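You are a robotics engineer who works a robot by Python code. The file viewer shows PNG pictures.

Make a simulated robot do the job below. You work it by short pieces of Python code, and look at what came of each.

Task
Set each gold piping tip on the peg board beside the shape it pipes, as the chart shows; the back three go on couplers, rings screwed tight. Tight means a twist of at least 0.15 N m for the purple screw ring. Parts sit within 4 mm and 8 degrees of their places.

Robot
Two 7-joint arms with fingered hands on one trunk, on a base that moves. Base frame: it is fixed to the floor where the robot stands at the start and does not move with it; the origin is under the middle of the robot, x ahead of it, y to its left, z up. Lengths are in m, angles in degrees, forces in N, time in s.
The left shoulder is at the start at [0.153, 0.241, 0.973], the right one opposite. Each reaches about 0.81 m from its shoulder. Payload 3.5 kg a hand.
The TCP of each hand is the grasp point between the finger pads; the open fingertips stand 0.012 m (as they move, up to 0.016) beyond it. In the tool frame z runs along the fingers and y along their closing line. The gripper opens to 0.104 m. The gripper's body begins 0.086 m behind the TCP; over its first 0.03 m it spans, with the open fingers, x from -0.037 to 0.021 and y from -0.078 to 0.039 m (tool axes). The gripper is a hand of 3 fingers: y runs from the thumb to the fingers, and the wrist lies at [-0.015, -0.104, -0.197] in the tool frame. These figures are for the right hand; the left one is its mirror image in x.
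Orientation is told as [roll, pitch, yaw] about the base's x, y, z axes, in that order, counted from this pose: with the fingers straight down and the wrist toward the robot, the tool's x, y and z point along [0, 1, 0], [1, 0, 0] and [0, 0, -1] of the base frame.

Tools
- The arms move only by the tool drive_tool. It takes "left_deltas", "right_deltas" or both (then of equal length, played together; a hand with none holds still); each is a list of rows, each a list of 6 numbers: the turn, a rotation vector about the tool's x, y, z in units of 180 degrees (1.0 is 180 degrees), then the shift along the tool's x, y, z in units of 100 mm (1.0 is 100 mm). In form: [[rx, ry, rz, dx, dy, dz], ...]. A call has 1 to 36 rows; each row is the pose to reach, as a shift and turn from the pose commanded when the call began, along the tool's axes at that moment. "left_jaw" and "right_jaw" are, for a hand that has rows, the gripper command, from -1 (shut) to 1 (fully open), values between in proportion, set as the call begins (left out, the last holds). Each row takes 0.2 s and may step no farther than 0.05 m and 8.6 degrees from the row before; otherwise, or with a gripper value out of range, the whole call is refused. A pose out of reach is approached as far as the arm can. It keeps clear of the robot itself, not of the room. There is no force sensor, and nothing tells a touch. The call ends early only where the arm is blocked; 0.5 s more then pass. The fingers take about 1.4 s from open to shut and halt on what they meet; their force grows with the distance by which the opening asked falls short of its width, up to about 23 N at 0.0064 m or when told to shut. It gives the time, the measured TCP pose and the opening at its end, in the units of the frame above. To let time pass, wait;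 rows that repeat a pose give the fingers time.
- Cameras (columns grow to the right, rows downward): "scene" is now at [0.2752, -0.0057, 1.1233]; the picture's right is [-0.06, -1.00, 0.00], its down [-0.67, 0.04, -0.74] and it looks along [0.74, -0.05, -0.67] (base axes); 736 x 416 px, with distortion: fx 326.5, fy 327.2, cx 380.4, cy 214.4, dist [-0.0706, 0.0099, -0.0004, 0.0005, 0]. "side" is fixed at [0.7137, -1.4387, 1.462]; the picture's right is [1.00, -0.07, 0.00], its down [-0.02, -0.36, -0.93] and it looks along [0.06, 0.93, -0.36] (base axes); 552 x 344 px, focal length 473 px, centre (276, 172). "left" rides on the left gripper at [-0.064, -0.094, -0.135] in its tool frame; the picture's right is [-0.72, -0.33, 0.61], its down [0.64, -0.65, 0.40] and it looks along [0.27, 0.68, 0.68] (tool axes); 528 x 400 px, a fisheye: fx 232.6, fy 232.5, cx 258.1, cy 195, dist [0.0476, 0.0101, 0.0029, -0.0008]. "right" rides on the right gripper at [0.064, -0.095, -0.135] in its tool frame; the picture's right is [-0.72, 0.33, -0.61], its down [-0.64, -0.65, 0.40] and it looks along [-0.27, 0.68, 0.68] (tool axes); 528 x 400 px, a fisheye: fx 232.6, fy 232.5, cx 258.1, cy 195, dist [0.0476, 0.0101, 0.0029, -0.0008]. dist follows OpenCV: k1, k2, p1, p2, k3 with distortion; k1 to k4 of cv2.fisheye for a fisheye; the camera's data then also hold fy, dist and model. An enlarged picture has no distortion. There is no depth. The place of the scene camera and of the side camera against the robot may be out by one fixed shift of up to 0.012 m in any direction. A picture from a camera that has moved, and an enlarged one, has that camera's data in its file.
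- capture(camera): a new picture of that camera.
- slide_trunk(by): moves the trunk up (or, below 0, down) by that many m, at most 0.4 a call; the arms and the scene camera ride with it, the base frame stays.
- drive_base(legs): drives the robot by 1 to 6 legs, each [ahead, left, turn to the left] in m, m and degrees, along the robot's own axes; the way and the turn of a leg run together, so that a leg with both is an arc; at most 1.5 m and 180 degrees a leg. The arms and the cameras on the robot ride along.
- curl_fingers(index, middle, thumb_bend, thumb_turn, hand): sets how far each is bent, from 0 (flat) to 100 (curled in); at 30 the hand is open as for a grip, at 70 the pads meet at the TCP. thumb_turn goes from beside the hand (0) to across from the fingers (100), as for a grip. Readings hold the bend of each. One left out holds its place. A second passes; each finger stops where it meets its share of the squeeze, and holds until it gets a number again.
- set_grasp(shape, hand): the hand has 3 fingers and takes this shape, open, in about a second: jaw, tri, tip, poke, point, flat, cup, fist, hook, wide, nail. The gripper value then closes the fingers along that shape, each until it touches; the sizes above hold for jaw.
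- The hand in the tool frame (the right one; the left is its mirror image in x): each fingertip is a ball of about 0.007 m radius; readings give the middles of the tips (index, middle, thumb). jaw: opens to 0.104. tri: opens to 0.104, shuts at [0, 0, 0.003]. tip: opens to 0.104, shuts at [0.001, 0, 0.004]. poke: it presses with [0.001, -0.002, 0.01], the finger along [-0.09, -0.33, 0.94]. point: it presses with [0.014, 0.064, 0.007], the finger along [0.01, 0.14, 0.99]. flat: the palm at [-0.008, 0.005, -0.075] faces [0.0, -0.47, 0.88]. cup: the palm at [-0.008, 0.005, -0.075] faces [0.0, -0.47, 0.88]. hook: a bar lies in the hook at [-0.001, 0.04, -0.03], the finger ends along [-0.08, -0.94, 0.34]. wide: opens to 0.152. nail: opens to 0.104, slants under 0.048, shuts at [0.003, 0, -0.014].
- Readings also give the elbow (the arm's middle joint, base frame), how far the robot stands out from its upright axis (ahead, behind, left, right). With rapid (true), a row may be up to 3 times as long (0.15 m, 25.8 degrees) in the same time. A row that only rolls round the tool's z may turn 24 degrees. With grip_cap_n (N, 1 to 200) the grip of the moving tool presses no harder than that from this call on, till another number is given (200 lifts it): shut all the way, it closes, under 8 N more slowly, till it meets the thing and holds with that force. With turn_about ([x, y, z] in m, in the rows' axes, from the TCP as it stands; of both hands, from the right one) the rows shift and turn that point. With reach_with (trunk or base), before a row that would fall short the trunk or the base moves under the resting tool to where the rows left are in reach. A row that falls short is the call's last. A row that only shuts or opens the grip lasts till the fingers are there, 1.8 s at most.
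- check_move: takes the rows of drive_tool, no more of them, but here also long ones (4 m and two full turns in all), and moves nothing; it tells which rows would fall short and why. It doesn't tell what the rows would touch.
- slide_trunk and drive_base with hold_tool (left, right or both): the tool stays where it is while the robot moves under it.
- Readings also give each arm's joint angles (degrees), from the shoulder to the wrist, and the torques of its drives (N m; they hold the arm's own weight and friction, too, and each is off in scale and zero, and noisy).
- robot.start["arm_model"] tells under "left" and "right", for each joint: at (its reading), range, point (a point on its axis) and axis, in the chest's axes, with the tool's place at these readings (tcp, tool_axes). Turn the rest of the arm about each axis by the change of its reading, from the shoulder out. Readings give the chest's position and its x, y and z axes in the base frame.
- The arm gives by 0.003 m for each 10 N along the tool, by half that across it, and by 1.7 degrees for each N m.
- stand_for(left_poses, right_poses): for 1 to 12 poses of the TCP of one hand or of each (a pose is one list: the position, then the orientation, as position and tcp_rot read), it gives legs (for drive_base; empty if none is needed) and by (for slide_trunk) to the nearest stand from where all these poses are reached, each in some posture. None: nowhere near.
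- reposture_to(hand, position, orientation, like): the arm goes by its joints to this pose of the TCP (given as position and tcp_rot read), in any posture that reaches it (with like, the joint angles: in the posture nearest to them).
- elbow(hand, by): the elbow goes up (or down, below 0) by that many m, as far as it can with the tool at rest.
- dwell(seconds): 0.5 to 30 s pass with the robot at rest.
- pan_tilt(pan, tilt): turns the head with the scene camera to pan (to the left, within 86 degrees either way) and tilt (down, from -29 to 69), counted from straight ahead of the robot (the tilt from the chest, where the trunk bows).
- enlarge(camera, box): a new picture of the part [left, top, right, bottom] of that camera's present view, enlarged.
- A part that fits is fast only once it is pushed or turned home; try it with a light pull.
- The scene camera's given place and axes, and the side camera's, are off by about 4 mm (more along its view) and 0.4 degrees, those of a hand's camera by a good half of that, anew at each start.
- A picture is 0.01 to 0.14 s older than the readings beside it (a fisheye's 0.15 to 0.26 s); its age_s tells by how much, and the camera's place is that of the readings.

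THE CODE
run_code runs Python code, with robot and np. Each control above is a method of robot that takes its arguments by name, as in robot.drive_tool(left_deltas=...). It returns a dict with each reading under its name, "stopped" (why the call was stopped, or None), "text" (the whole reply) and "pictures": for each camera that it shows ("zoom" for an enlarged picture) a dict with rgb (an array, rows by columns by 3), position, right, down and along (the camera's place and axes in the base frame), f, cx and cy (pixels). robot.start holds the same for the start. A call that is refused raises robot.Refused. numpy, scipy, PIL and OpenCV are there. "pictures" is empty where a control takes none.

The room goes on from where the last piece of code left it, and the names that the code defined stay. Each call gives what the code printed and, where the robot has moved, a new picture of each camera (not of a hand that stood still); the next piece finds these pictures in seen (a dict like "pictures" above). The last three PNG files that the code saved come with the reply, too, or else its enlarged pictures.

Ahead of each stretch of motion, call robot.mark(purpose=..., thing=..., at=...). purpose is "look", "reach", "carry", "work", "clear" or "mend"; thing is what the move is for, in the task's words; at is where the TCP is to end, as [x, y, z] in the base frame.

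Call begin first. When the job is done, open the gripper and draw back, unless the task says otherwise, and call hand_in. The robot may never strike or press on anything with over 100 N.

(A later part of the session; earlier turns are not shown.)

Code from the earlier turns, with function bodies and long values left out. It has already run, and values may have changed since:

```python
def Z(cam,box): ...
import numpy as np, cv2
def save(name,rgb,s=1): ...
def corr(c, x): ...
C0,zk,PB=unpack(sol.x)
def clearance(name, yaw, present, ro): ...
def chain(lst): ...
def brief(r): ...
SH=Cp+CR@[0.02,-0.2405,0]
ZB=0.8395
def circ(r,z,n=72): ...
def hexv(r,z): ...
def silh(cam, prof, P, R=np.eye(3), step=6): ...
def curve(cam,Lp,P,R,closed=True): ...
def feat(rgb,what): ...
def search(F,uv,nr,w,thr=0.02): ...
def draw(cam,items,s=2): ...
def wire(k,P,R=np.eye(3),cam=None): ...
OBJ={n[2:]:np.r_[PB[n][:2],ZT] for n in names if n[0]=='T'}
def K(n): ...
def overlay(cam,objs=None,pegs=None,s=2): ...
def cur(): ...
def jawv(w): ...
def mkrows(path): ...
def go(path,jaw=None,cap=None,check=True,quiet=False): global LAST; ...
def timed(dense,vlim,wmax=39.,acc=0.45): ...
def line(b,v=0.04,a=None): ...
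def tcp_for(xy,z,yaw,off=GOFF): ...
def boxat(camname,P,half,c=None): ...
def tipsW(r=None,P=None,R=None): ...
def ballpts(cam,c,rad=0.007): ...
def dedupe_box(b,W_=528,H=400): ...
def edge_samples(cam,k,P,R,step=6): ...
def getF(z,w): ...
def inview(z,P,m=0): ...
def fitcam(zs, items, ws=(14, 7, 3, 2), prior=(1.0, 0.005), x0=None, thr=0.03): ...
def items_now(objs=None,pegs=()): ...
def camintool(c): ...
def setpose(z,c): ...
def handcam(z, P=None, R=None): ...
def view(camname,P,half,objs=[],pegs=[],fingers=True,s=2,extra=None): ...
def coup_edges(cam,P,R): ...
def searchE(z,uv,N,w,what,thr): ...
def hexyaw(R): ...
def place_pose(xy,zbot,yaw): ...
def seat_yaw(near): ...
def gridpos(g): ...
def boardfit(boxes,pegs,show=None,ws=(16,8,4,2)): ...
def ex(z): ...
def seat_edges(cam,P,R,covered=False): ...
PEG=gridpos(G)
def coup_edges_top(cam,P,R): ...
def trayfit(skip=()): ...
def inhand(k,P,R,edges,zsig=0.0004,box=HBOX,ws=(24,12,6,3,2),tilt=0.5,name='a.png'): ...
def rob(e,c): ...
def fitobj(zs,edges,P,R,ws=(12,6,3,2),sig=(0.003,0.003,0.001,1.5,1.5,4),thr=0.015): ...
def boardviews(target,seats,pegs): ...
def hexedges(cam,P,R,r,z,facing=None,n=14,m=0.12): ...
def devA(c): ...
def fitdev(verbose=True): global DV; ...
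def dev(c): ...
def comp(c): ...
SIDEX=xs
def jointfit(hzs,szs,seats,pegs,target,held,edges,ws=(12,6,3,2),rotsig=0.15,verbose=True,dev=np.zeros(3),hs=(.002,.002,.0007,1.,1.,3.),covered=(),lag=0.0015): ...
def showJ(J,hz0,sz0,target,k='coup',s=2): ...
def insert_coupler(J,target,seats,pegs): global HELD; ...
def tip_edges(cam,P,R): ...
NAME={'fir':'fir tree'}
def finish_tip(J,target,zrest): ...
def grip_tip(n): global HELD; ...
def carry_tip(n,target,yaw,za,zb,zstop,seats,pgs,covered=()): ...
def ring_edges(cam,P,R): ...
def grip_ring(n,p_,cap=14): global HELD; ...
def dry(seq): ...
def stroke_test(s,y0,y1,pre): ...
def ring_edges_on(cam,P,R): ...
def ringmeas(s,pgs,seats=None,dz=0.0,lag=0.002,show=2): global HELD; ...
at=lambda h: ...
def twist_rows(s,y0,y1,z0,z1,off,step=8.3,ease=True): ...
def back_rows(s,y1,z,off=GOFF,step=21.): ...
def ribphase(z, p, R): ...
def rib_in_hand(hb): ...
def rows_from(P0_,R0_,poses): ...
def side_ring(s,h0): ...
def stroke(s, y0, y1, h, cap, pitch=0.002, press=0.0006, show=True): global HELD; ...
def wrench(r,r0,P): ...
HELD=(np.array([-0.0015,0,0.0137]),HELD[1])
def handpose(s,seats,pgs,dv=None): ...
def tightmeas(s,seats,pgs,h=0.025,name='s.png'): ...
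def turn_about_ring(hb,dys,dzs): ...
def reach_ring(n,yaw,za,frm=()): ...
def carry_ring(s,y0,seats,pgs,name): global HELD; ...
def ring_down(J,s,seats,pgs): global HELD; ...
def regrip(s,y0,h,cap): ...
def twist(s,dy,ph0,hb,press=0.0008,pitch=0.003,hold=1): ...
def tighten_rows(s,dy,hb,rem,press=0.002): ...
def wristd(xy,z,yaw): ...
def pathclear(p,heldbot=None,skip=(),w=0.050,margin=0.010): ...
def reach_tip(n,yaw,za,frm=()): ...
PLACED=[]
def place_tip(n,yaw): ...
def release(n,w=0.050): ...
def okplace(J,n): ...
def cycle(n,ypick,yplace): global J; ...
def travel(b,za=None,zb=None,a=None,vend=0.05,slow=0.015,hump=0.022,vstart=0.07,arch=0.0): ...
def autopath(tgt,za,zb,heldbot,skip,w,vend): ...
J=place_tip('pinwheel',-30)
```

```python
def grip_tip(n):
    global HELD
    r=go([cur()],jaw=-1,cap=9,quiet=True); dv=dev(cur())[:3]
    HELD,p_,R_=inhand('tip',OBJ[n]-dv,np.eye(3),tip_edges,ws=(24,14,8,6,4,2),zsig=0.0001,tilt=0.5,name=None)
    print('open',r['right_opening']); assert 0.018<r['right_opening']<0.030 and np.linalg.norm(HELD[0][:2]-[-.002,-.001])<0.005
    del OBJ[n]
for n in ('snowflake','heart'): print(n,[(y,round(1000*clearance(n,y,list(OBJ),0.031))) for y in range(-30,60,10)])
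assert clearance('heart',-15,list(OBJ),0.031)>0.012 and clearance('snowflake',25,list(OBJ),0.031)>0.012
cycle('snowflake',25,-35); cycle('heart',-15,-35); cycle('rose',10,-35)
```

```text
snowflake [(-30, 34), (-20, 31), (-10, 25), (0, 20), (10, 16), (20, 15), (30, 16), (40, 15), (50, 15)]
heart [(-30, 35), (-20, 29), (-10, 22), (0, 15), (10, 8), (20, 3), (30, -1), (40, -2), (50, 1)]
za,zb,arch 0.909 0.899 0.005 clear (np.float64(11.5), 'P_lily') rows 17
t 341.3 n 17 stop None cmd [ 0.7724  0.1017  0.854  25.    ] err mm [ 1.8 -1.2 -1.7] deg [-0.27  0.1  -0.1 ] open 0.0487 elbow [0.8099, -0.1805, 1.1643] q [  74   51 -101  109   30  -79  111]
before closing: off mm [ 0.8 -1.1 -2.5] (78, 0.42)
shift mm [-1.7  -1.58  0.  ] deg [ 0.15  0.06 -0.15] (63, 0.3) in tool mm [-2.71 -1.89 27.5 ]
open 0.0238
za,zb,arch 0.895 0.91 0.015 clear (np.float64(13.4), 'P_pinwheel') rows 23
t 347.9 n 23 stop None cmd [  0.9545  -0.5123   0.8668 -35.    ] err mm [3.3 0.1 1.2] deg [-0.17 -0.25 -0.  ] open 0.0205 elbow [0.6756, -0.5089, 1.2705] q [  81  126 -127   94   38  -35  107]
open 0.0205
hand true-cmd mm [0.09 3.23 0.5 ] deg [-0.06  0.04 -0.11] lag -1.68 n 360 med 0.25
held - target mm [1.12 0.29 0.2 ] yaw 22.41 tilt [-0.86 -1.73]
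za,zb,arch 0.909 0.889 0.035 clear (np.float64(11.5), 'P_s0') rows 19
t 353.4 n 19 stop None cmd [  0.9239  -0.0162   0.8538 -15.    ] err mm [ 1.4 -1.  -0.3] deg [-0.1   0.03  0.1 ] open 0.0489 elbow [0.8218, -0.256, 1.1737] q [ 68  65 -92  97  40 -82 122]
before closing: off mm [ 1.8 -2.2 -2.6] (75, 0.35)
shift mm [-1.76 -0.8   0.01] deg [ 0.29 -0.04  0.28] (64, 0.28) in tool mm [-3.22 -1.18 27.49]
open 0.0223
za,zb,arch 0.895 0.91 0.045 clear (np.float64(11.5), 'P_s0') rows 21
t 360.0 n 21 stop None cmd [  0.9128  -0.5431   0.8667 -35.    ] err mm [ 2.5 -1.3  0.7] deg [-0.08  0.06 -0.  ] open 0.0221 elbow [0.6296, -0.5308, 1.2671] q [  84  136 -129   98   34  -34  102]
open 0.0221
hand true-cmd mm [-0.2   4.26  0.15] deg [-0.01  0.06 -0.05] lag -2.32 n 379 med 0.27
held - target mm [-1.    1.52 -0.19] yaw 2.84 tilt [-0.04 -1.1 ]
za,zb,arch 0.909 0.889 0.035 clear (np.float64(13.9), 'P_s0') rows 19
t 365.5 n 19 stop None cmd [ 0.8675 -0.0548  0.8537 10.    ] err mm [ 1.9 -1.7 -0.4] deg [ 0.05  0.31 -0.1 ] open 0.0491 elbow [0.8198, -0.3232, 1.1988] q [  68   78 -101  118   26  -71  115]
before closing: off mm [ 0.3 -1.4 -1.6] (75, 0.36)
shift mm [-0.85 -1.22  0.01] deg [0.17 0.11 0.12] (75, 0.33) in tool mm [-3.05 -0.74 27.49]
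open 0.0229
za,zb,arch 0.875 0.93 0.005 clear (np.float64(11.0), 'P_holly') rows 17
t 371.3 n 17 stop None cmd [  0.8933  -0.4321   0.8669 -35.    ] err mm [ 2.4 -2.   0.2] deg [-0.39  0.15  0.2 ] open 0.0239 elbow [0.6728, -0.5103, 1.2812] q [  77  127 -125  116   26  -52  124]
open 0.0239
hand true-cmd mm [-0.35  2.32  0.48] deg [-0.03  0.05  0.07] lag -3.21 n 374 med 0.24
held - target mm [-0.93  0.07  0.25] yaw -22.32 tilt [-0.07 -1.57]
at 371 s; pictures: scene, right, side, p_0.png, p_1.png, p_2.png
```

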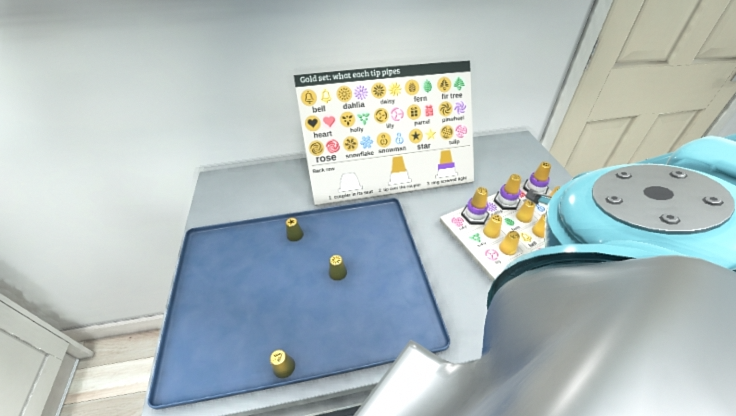

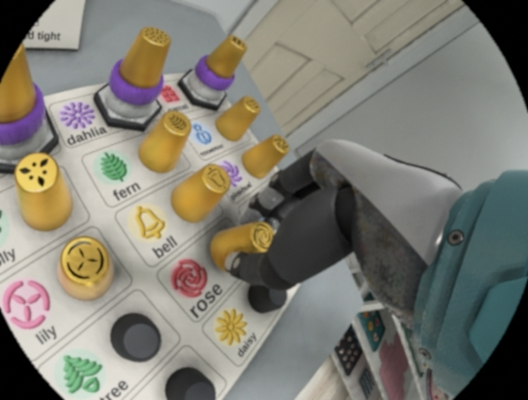

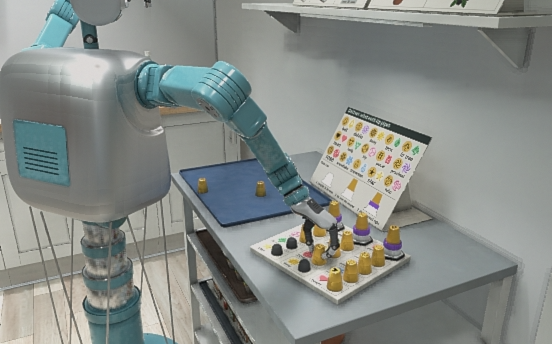

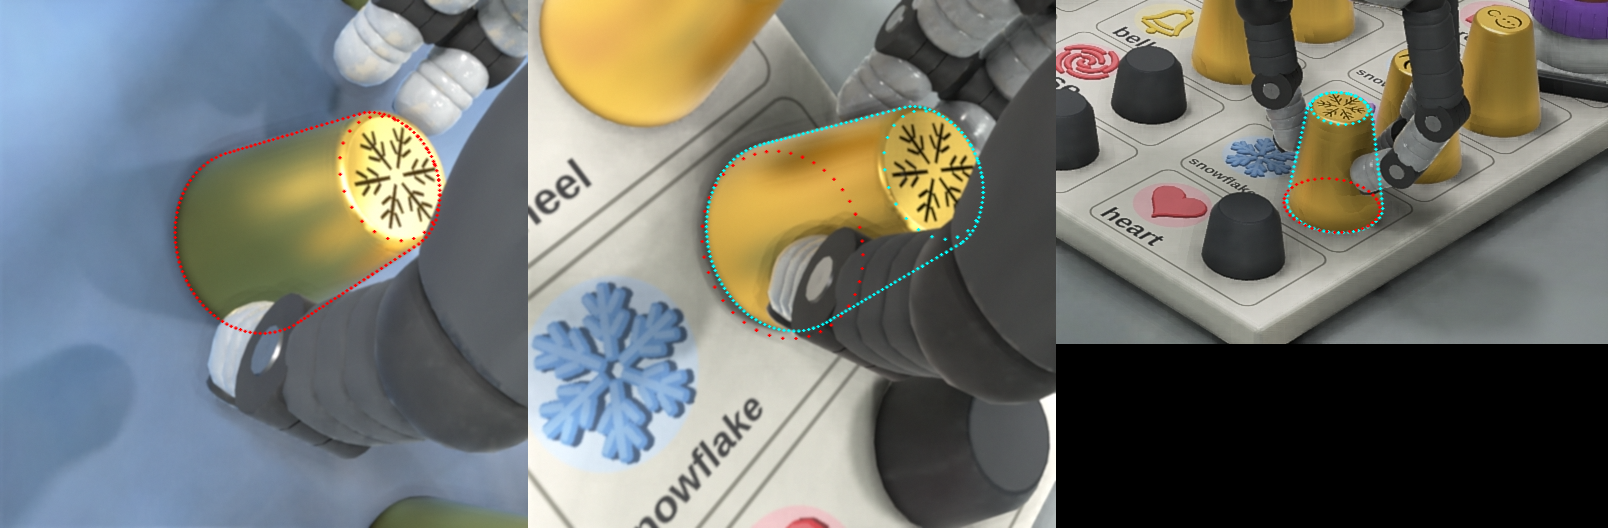

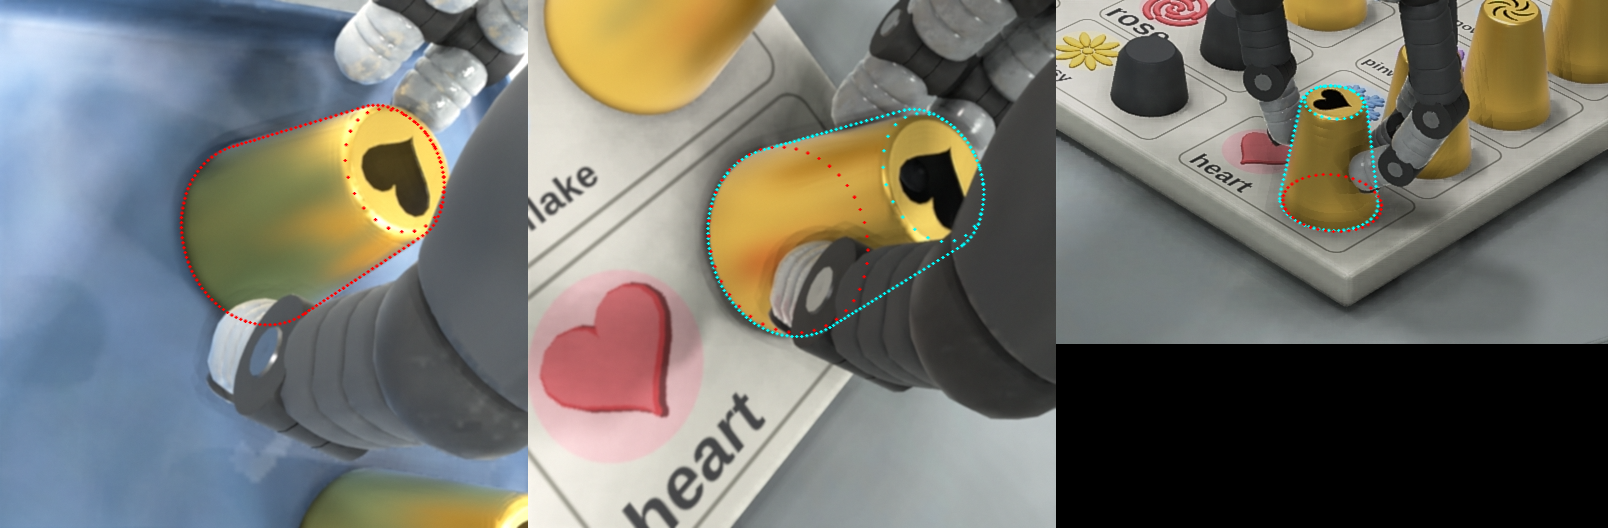

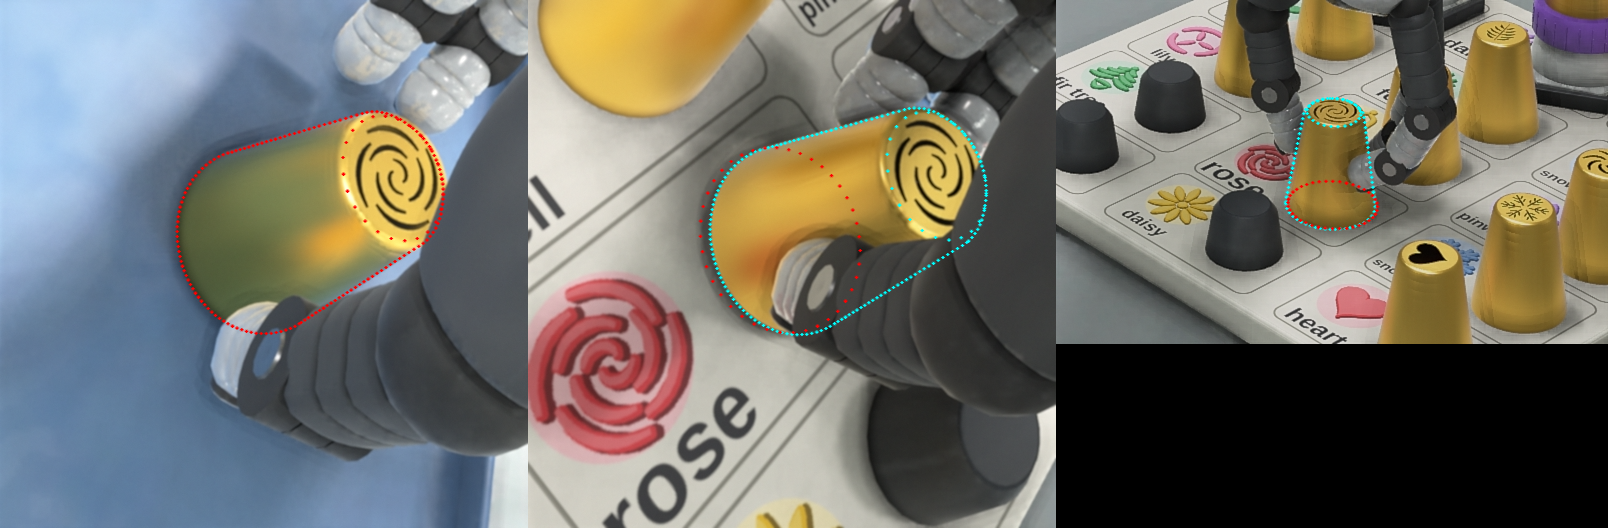

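```python
print(OBJ)
print(PEG)
print(PLACED)
print(cur())
```

```text
{'daisy': array([0.7627, 0.0233, 0.826 ]), 'fir': array([0.566 , 0.0668, 0.826 ]), 'star': array([0.8435, 0.143 , 0.826 ])}
{'s0': array([ 0.9586, -0.255 ,  0.8395]), 'holly': array([ 0.913 , -0.29  ,  0.8395]), 'lily': array([ 0.8721, -0.3213,  0.8395]), 'fir': array([ 0.8312, -0.3527,  0.8395]), 'star': array([ 0.7902, -0.384 ,  0.8395]), 's1': array([ 1.0188, -0.3337,  0.8395]), 'fern': array([ 0.9732, -0.3686,  0.8395]), 'bell': array([ 0.9323, -0.4   ,  0.8395]), 'rose': array([ 0.8914, -0.4313,  0.8395]), 'daisy': array([ 0.8505, -0.4627,  0.8395]), 's2': array([ 1.0791, -0.4124,  0.8395]), 'snowman': array([ 1.0335, -0.4473,  0.8395]), 'pinwheel': array([ 0.9926, -0.4786,  0.8395]), 'snowflake': array([ 0.9516, -0.51  ,  0.8395]), 'heart': array([ 0.9107, -0.5413,  0.8395])}
['snowman', 'fern', 'holly', 'pinwheel', 'bell', 'lily', 'snowflake', 'heart', 'rose']
[  0.8933  -0.4321   0.8669 -35.    ]
at 371 s; pictures: none, as the robot has not moved
```

```python
cycle('daisy',20,-35)
```

```text
za,zb,arch 0.909 0.899 0.005 clear (np.float64(11.3), 'P_rose') rows 18
t 376.7 n 18 stop None cmd [ 0.7627  0.0257  0.8538 20.    ] err mm [ 1.6 -3.  -1.4] deg [-0.03  0.09 -0.2 ] open 0.0497 elbow [0.8233, -0.2333, 1.1681] q [  71   61 -104  123   25  -85  120]
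before closing: off mm [-0.8 -0.4 -0.8] (85, 0.44)
shift mm [-2.35 -0.81  0.01] deg [ 0.43  0.16 -0.01] (75, 0.35) in tool mm [-1.95 -2.18 27.49]
open 0.0229
za,zb,arch 0.875 0.92 0.005 clear (np.float64(12.0), 'P_holly') rows 19
t 382.8 n 19 stop None cmd [  0.8525  -0.4655   0.8668 -35.    ] err mm [ 3.4 -1.3  0.5] deg [-0.34 -0.13 -0.1 ] open 0.023 elbow [0.65, -0.5197, 1.3016] q [  73  132 -130  120   17  -48  131]
open 0.023
hand true-cmd mm [1.49 3.22 0.61] deg [-0.05  0.07 -0.17] lag 2.1 n 484 med 0.23
held - target mm [ 0.71 -0.96  0.52] yaw 27.55 tilt [-0.16 -1.52]
at 383 s; pictures: scene, right, side, p_0.png
```

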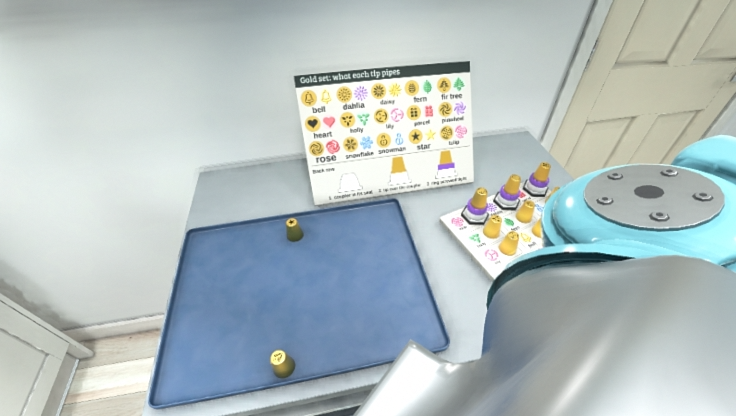

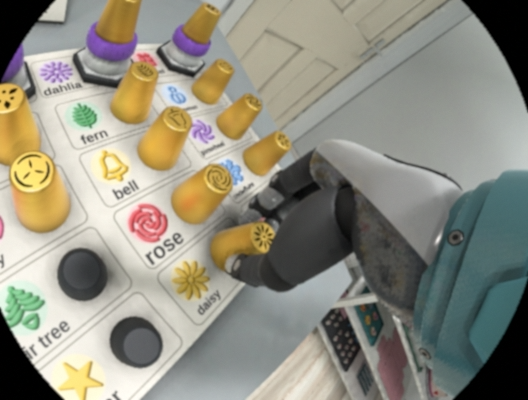

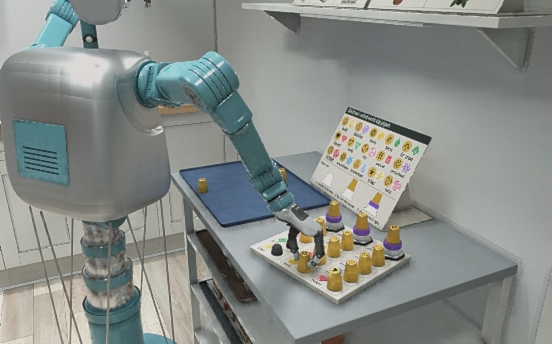

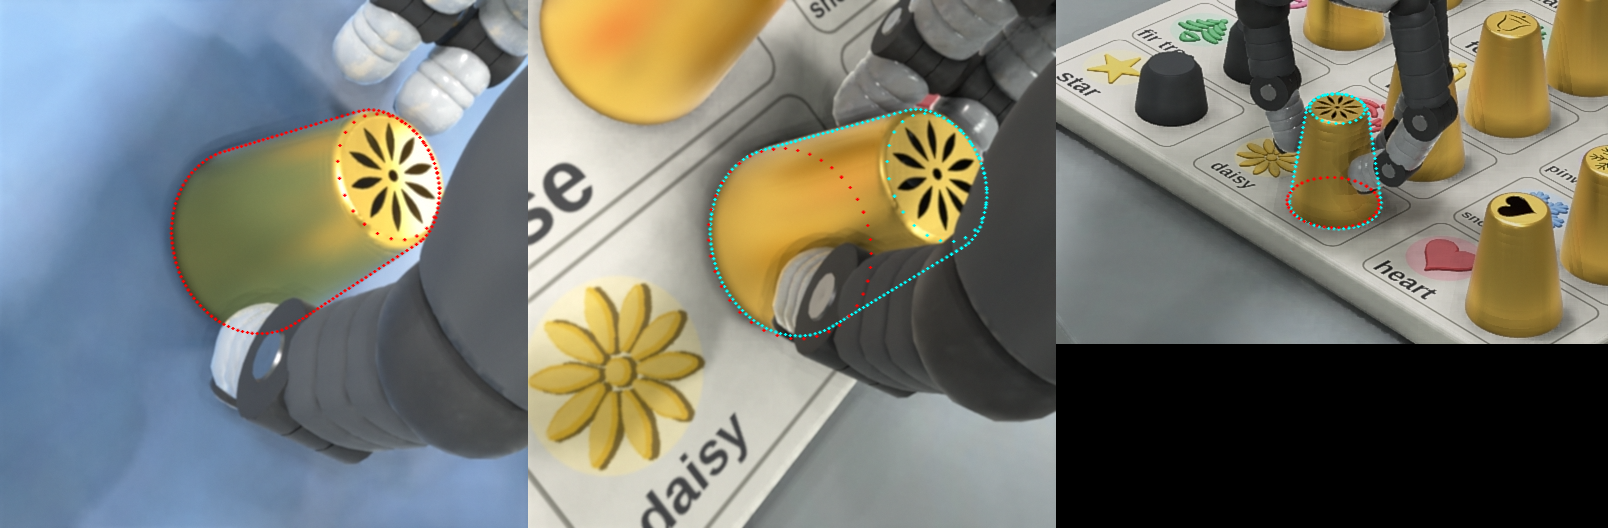

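```python
for n in ['fir','star']:
    for yaw in [-15,-25,-35,-45,-55,-65,-75]:
        t=comp(place_pose(PEG[n],ZB+0.0003,yaw))
        c_,s_=np.cos(np.radians(yaw)),np.sin(np.radians(yaw)); wo=np.array([-0.104*c_+0.015*s_,-0.104*s_-0.015*c_])
        out=[]
        for z in (t[2],0.90,0.92,0.94):
            out.append(round(float(np.sqrt(((t[:2]+wo-SH[:2])**2).sum()+(z+0.197-SH[2])**2)),3))
        try:
            p=travel(t,za=0.909,zb=0.90,hump=0.012,vend=0.035,arch=0.005)
            d=dry(p); cl=pathclear(p,None,['P_daisy','P_'+n],0.05)
        except Exception as e: d=str(e); cl=None
        print(n,yaw,out,d[:100],cl)
```

```text
fir -15 [0.289, 0.269, 0.259, 0.249] every row is in reach (np.float64(11.5), 'P_daisy')
fir -25 [0.286, 0.267, 0.256, 0.246] every row is in reach (np.float64(11.4), 'P_daisy')
fir -35 [0.287, 0.268, 0.257, 0.248] every row is in reach (np.float64(11.3), 'P_daisy')
fir -45 [0.292, 0.272, 0.262, 0.253] every row is in reach (np.float64(11.3), 'P_daisy')
fir -55 [0.299, 0.28, 0.27, 0.261] every row is in reach (np.float64(11.4), 'P_daisy')
fir -65 [0.31, 0.291, 0.282, 0.273] every row is in reach (np.float64(13.1), 'P_daisy')
fir -75 [0.322, 0.305, 0.295, 0.287] every row is in reach (np.float64(14.3), 'P_daisy')
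star -15 [0.275, 0.254, 0.243, 0.233] every row is in reach (np.float64(11.3), 'P_daisy')
star -25 [0.269, 0.248, 0.237, 0.226] every row is in reach (np.float64(10.2), 'P_daisy')
star -35 [0.267, 0.246, 0.234, 0.224] every row is in reach (np.float64(10.2), 'P_daisy')
star -45 [0.269, 0.248, 0.236, 0.226] every row is in reach (np.float64(10.2), 'P_daisy')
star -55 [0.274, 0.253, 0.242, 0.232] every row is in reach (np.float64(11.3), 'P_daisy')
star -65 [0.282, 0.262, 0.251, 0.241] every row is in reach (np.float64(13.3), 'P_daisy')
star -75 [0.292, 0.273, 0.262, 0.253] every row is in reach (np.float64(14.5), 'P_daisy')
at 383 s; pictures: scene, side
```

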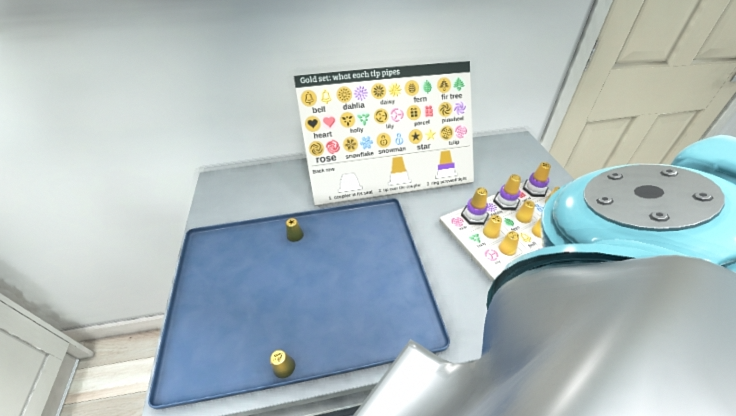

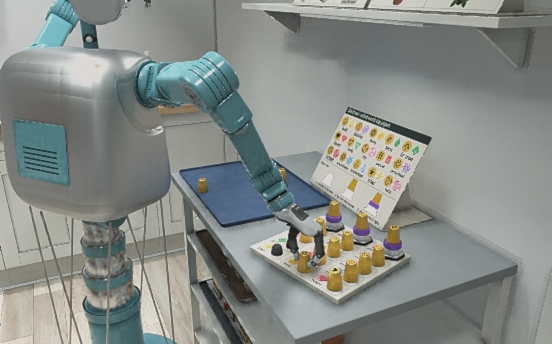

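```python
cycle('fir',30,-40)
```

```text
za,zb,arch 0.919 0.889 0.005 clear (np.float64(11.9), 'fir') rows 23
t 389.2 n 23 stop None cmd [ 0.5643  0.0692  0.8538 30.    ] err mm [ 1.3 -0.8  0.7] deg [-0.3  -0.29  0.1 ] open 0.0489 elbow [0.7394, -0.0946, 1.0915] q [  63   28 -102  124   23 -111  129]
before closing: off mm [-0.7 -1.5 -1.2] (67, 0.44)
shift mm [-1.43 -2.21  0.  ] deg [ 0.29  0.05 -0.19] (60, 0.31) in tool mm [-3.2  -2.04 27.49]
open 0.0238
za,zb,arch 0.875 0.93 0.005 clear (np.float64(24.7), 'P_lily') rows 21
t 395.5 n 21 stop None cmd [  0.8342  -0.3539   0.867  -40.    ] err mm [ 2.5 -0.3  1.4] deg [-0.01  0.14  0.2 ] open 0.0241 elbow [0.7268, -0.47, 1.2866] q [  66  115 -121  132   24  -70  148]
open 0.0241
hand true-cmd mm [1.56 2.01 0.06] deg [ 0.01 -0.   -0.01] lag -2.81 n 329 med 0.24
held - target mm [ 0.93 -0.53 -0.04] yaw 12.37 tilt [-0.77 -0.68]
at 395 s; pictures: scene, right, side, p_1.png
```

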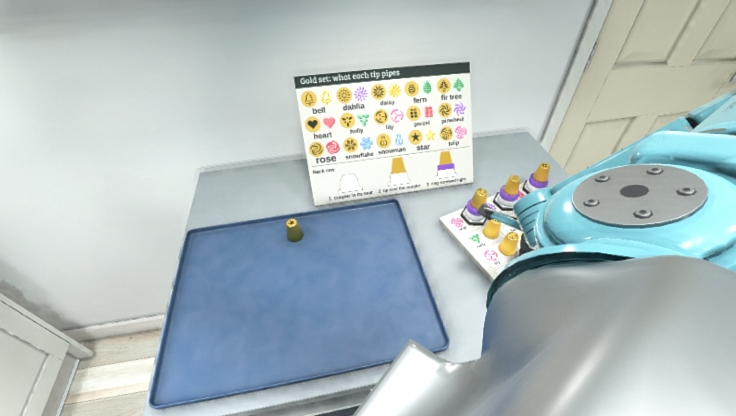

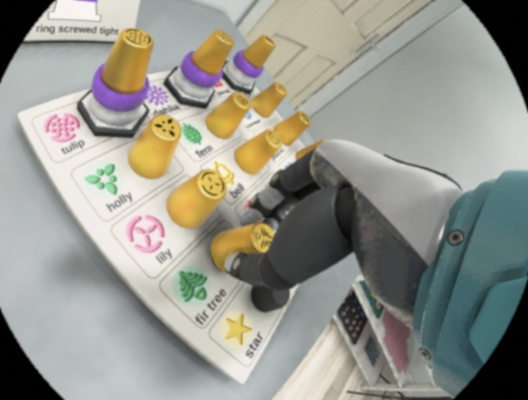

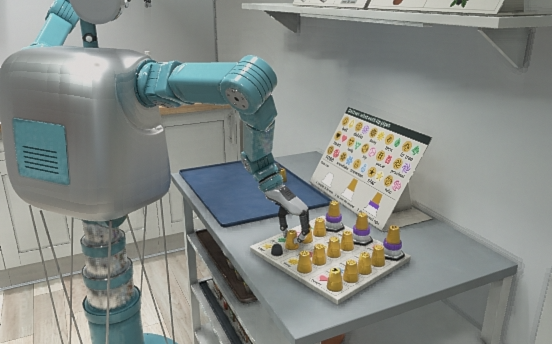

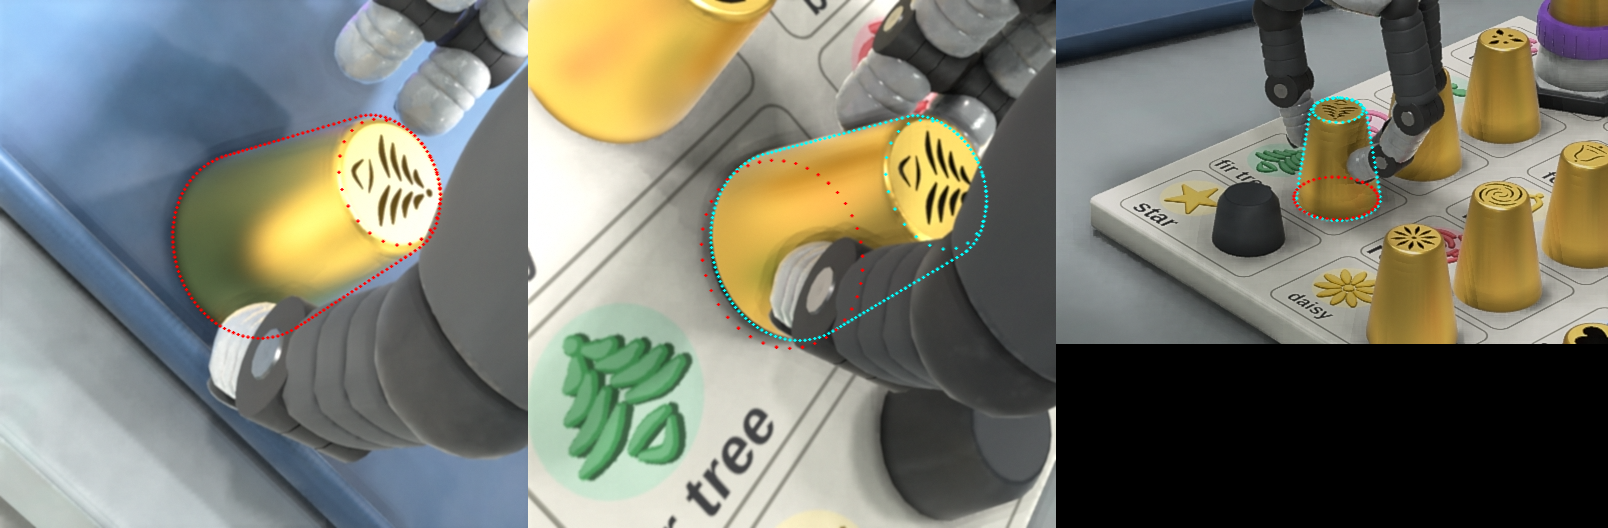

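```python
cycle('star',15,-62)
```

```text
za,zb,arch 0.909 0.899 0.005 clear (np.float64(11.3), 'P_fir') rows 19
t 401.2 n 19 stop None cmd [ 0.8449  0.1466  0.8541 15.    ] err mm [ 2.4 -2.6 -0.4] deg [-0.15  0.17  0.1 ] open 0.0494 elbow [0.7983, -0.1524, 1.1482] q [ 71  45 -92  87  35 -76 103]
before closing: off mm [ 0.4 -1.1 -0.7] (77, 0.39)
shift mm [ 0.09 -0.53  0.  ] deg [ 0.36 -0.05  0.46] (63, 0.32) in tool mm [-2.52  0.28 27.5 ]
open 0.0213
za,zb,arch 0.875 0.92 0.005 clear (np.float64(12.6), 'P_fir') rows 21
t 407.7 n 21 stop None cmd [  0.7911  -0.3852   0.8669 -62.    ] err mm [ 1.5 -1.4  1.3] deg [-0.22 -0.23 -0.1 ] open 0.0205 elbow [0.7284, -0.4713, 1.287] q [  65  115 -122  134   35  -76  166]
open 0.0205
hand true-cmd mm [1.23 0.73 0.43] deg [-0.01  0.05 -0.01] lag 1.0 n 192 med 0.28
held - target mm [ 0.04 -0.75  0.46] yaw 6.02 tilt [-0.29 -0.92]
at 408 s; pictures: scene, right, side, p_2.png
```

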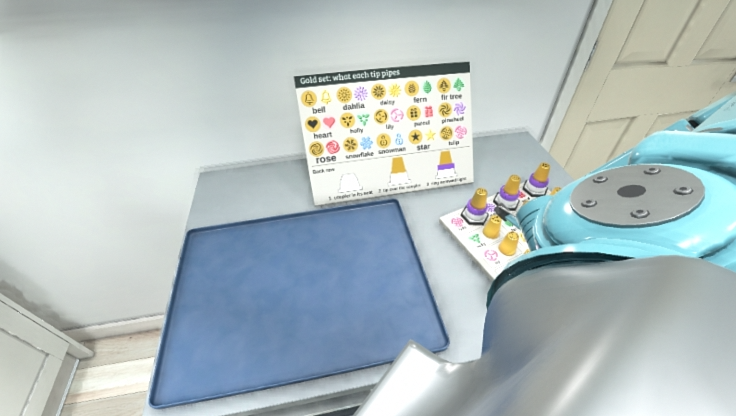

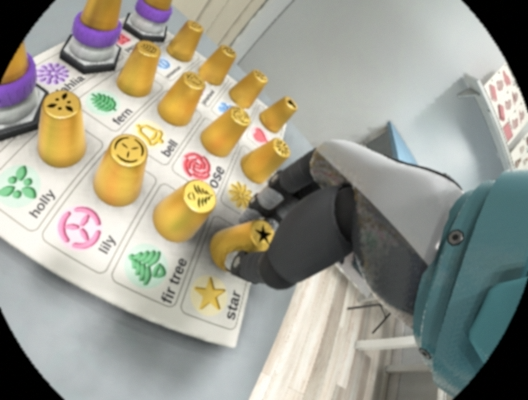

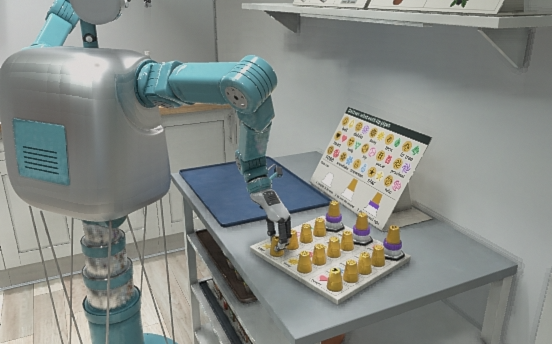

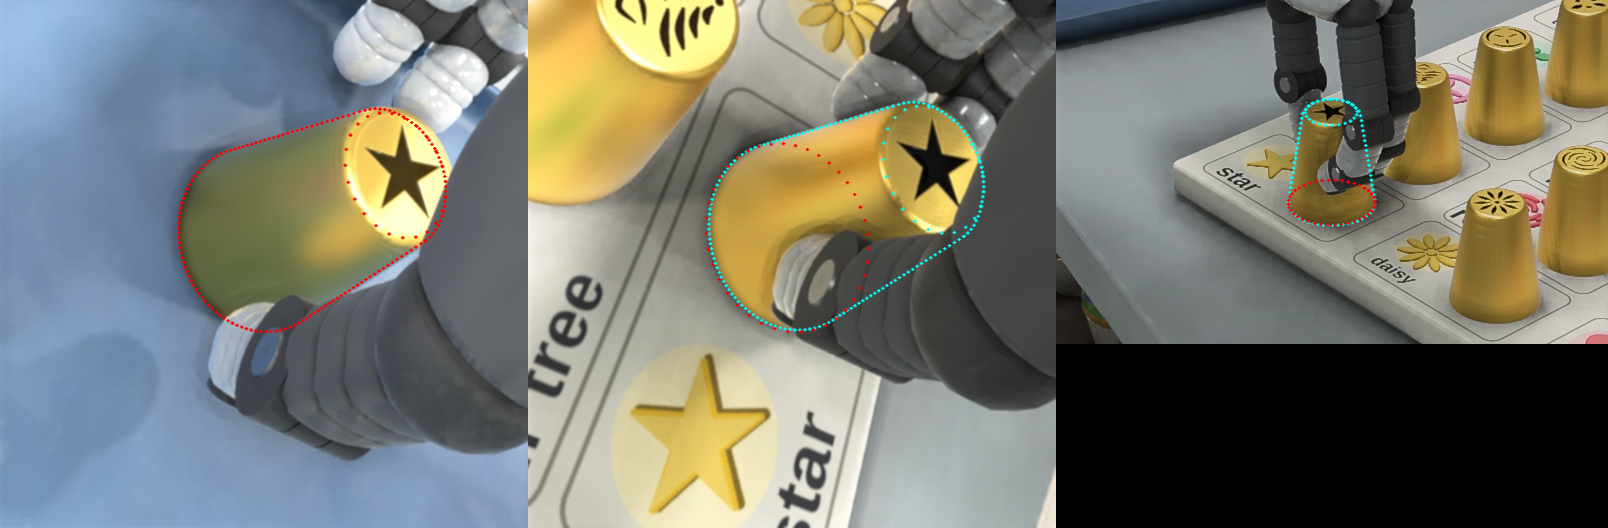

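```python
assert okplace(J,'star')
best=None
for tgt in ([0.76,-0.02,1.0,15],[0.78,0.0,0.99,15],[0.78,0.03,0.98,15]):
    p=travel(tgt,za=0.915,zb=tgt[2],hump=0.006,vend=0.1,arch=0.005)
    d=dry(p); cl=pathclear(p,None,['P_star'],0.05)
    print(tgt,len(p),d[:200],cl)
    if best is None and d=='every row is in reach' and cl[0]>=10: best=(tgt,p)
print(np.round(np.array(best[1]),3))
```

```text
[0.76, -0.02, 1.0, 15] 15 right hand would fall short: row 9, 10, 11, 12, 13, 14, 15 (row 9: joint 4 at its end (1 is at the shoulder); short by 0.038 m and 8.0 degrees; another posture of the arm reaches the last pose; with r (np.float64(14.9), 'P_star')
[0.78, 0.0, 0.99, 15] 15 every row is in reach (np.float64(14.8), 'P_star')
[0.78, 0.03, 0.98, 15] 15 every row is in reach (np.float64(15.1), 'P_star')
[[  0.791  -0.385   0.877 -62.   ]
 [  0.791  -0.385   0.898 -62.   ]
 [  0.794  -0.379   0.919 -60.826]
 [  0.806  -0.353   0.925 -55.652]
 [  0.821  -0.316   0.931 -48.39 ]
 [  0.833  -0.279   0.939 -40.99 ]
 [  0.842  -0.241   0.949 -33.59 ]
 [  0.846  -0.204   0.96  -26.191]
 [  0.844  -0.167   0.97  -18.791]
 [  0.837  -0.13    0.98  -11.391]
 [  0.825  -0.094   0.989  -3.991]
 [  0.809  -0.057   0.995   3.409]
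 [  0.794  -0.026   0.997   9.641]
 [  0.784  -0.008   0.995  13.418]
 [  0.78    0.      0.99   15.   ]]
at 408 s; pictures: scene, side
```

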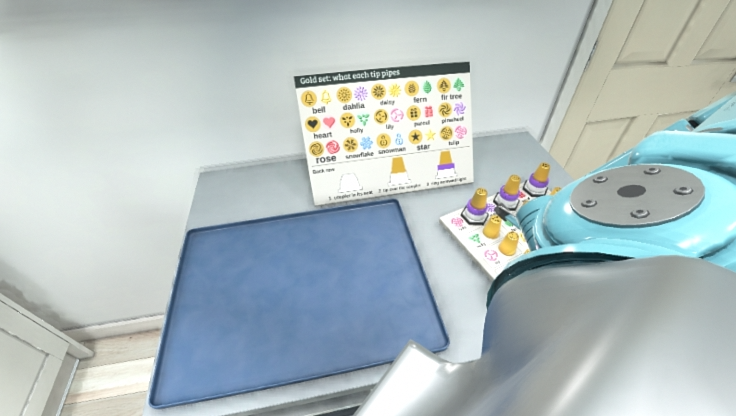

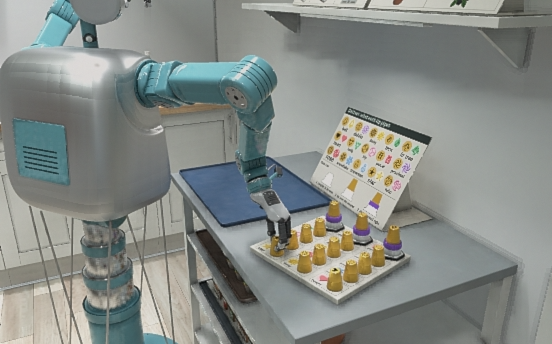

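```python
tgt,p=best
print('clear with the hand fully open',pathclear(p,None,['P_star'],0.104))
release('star tip')
robot.mark(purpose='clear',thing='peg board',at=[float(v) for v in tgt[:3]])
cl=pathclear(p,None,['P_star'],0.104)
if cl[0]>=6: r=go(p,jaw=1)
else:
    r=go(p[:7]); r=go(p[7:],jaw=1)
z=Z('side',[240,190,420,310]); save('fin.png',z['rgb'],2)
```

```text
clear with the hand fully open (np.float64(31.3), 'P_fir')
t 412.8 n 15 stop None cmd [ 0.78  0.    0.99 15.  ] err mm [ 1.1 -1.1 -2.8] deg [-0.14 -0.25  0.1 ] open 0.0982 elbow [0.8288, -0.2803, 1.208] q [  76   72  -83  138   43 -100  110]
at 413 s; pictures: scene, right, side, fin.png
```

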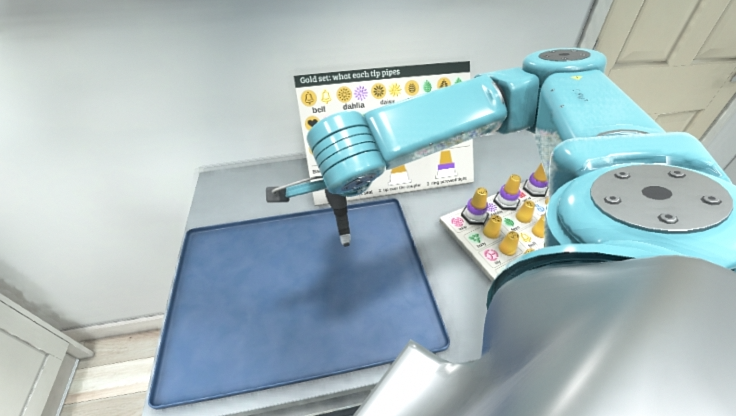

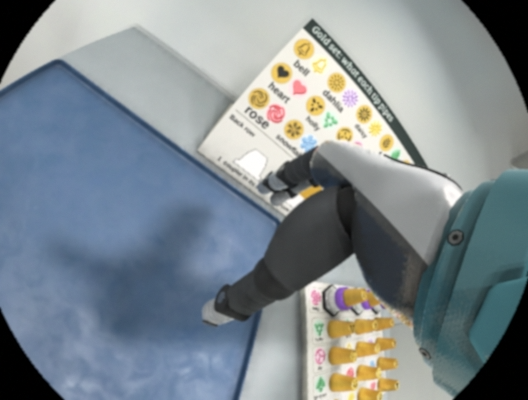

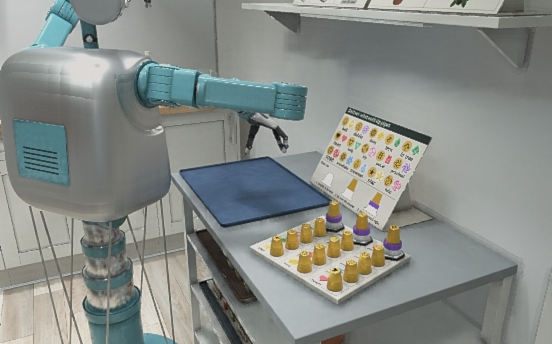

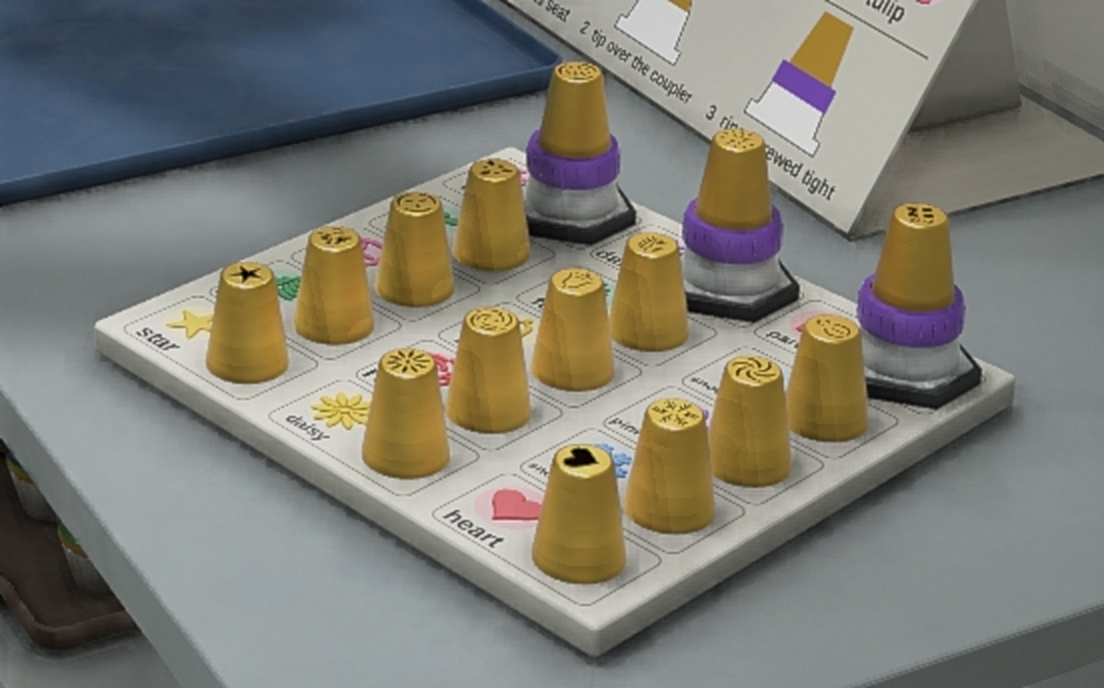

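```python
def sidez(box):
    z=Z('side',box); return corr(corr(z,C0['side']),SIDEX)
ims=[]
for box in ([260,215,352,272],[295,235,387,292],[320,195,412,252]):
    c=sidez(box)
    ims.append(draw(c,[(wire('tip',PEG[n],np.eye(3),c),(0,255,255)) for n in PLACED],1))
save('v1.png',np.vstack([np.hstack(ims[:2]),np.hstack([ims[2],np.zeros_like(ims[2])])]),1)
for s in ['s0','s1','s2']:
    print(s,'ring bottom',side_ring(s,0.025)[0])
for n in PLACED:
    try:
        c=sidez([260,215,352,272] if n in('holly','lily','fir','star','fern','bell') else [295,235,387,292])
        p_,R_,x,q,M=fitobj([c],tip_edges,PEG[n].copy(),np.eye(3),ws=(6,4,2),sig=(.002,.002,.0003,2,2,.1))
        print(n,np.round(x[:3]*1000,1),np.round(x[3:5],1),q)
    except Exception as e: print(n,'err',e)
zc=Z('side',[315,105,435,225]); save('v2.png',zc['rgb'],2)
zb=Z('side',[320,195,412,252]); save('v3.png',zb['rgb'],2)
```

```text
s0 ring bottom 0.024894267381166513
s1 ring bottom 0.02509784331007081
s2 ring bottom 0.025143422669982263
snowman [-0.3 -0.7 -0. ] [0. 0.] (54, 0.39)
fern [ 0.4 -0.8 -0. ] [0. 0.] (35, 0.28)
holly [ 0.7 -0.7 -0. ] [0. 0.] (54, 0.47)
pinwheel [-0.7 -0.5 -0. ] [0. 0.] (47, 0.29)
bell [ 0.9 -0.4 -0. ] [0. 0.] (57, 0.39)
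lily [ 0.5 -0.9 -0.1] [0. 0.] (57, 0.54)
snowflake [ 1.2 -0.3 -0. ] [-0.  0.] (59, 0.41)
heart [-0.6  0.5 -0. ] [-0. -0.] (65, 0.53)
rose [-0.6 -0.2 -0. ] [-0.  0.] (60, 0.52)
daisy [ 0.5 -0.5 -0. ] [0. 0.] (60, 0.42)
fir [ 0.4 -0.6 -0. ] [ 0. -0.] (59, 0.48)
star [-0.2 -0.1 -0. ] [-0. -0.] (58, 0.47)
at 413 s; pictures: v1.png, v2.png, v3.png
```

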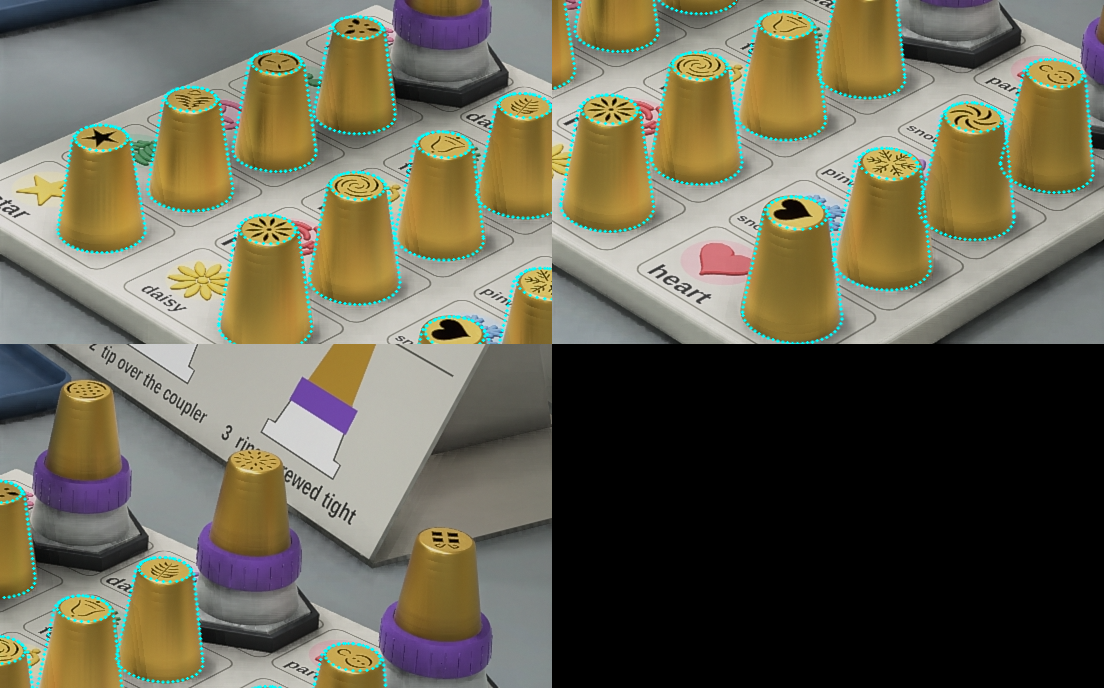

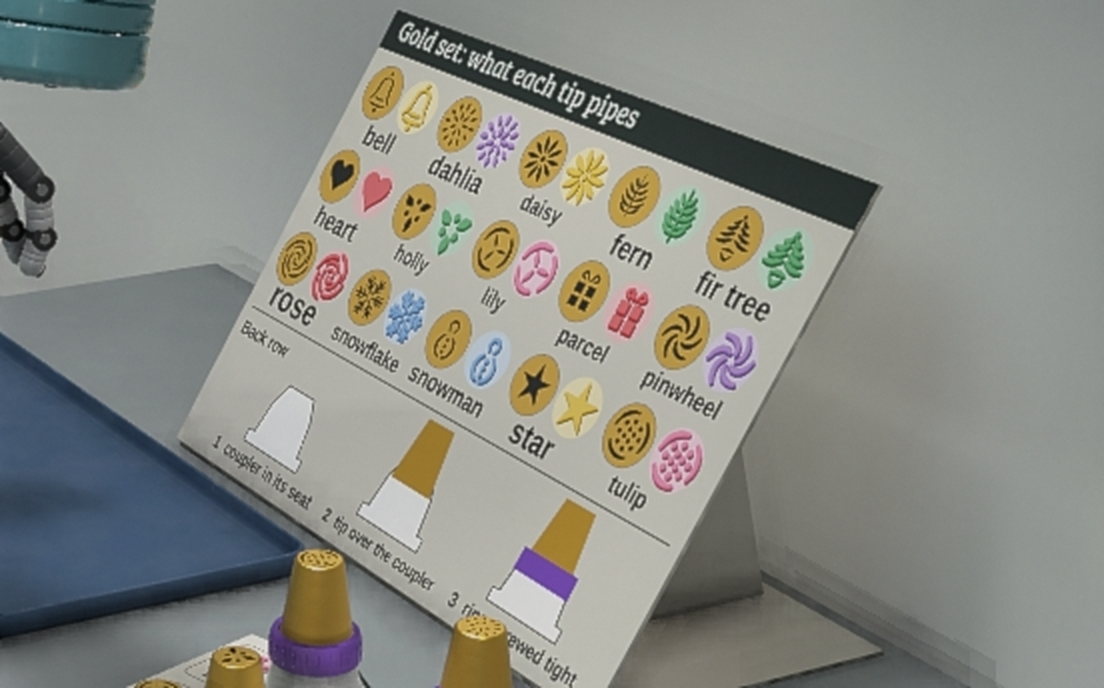

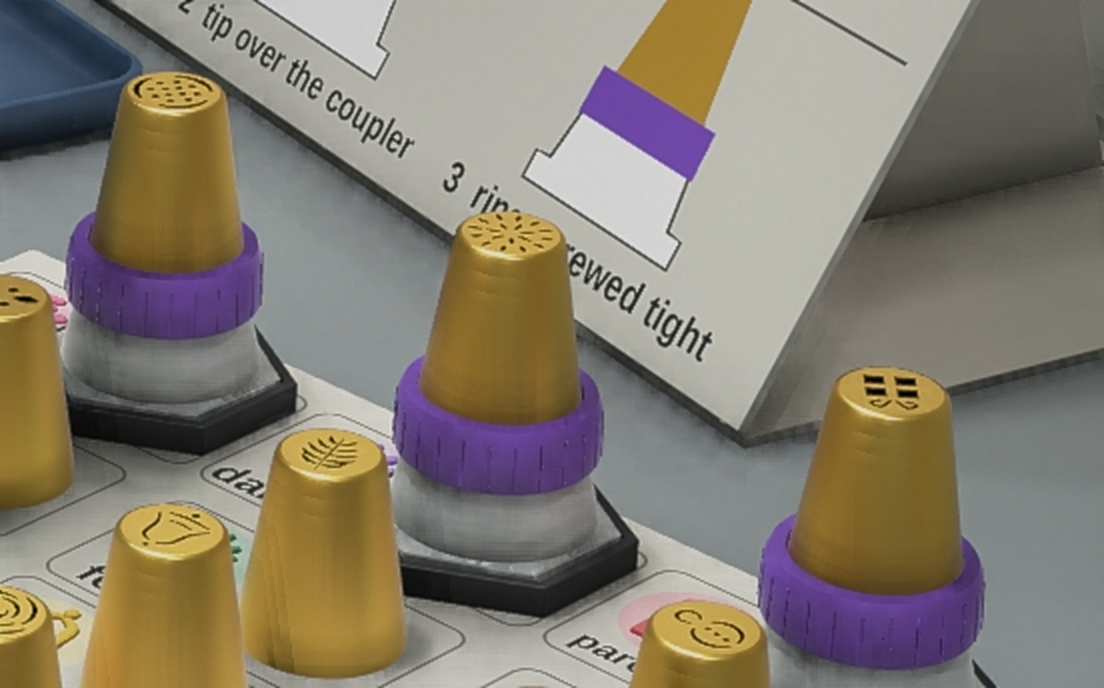

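Request:
hand_in()

```text
Handed in.
```

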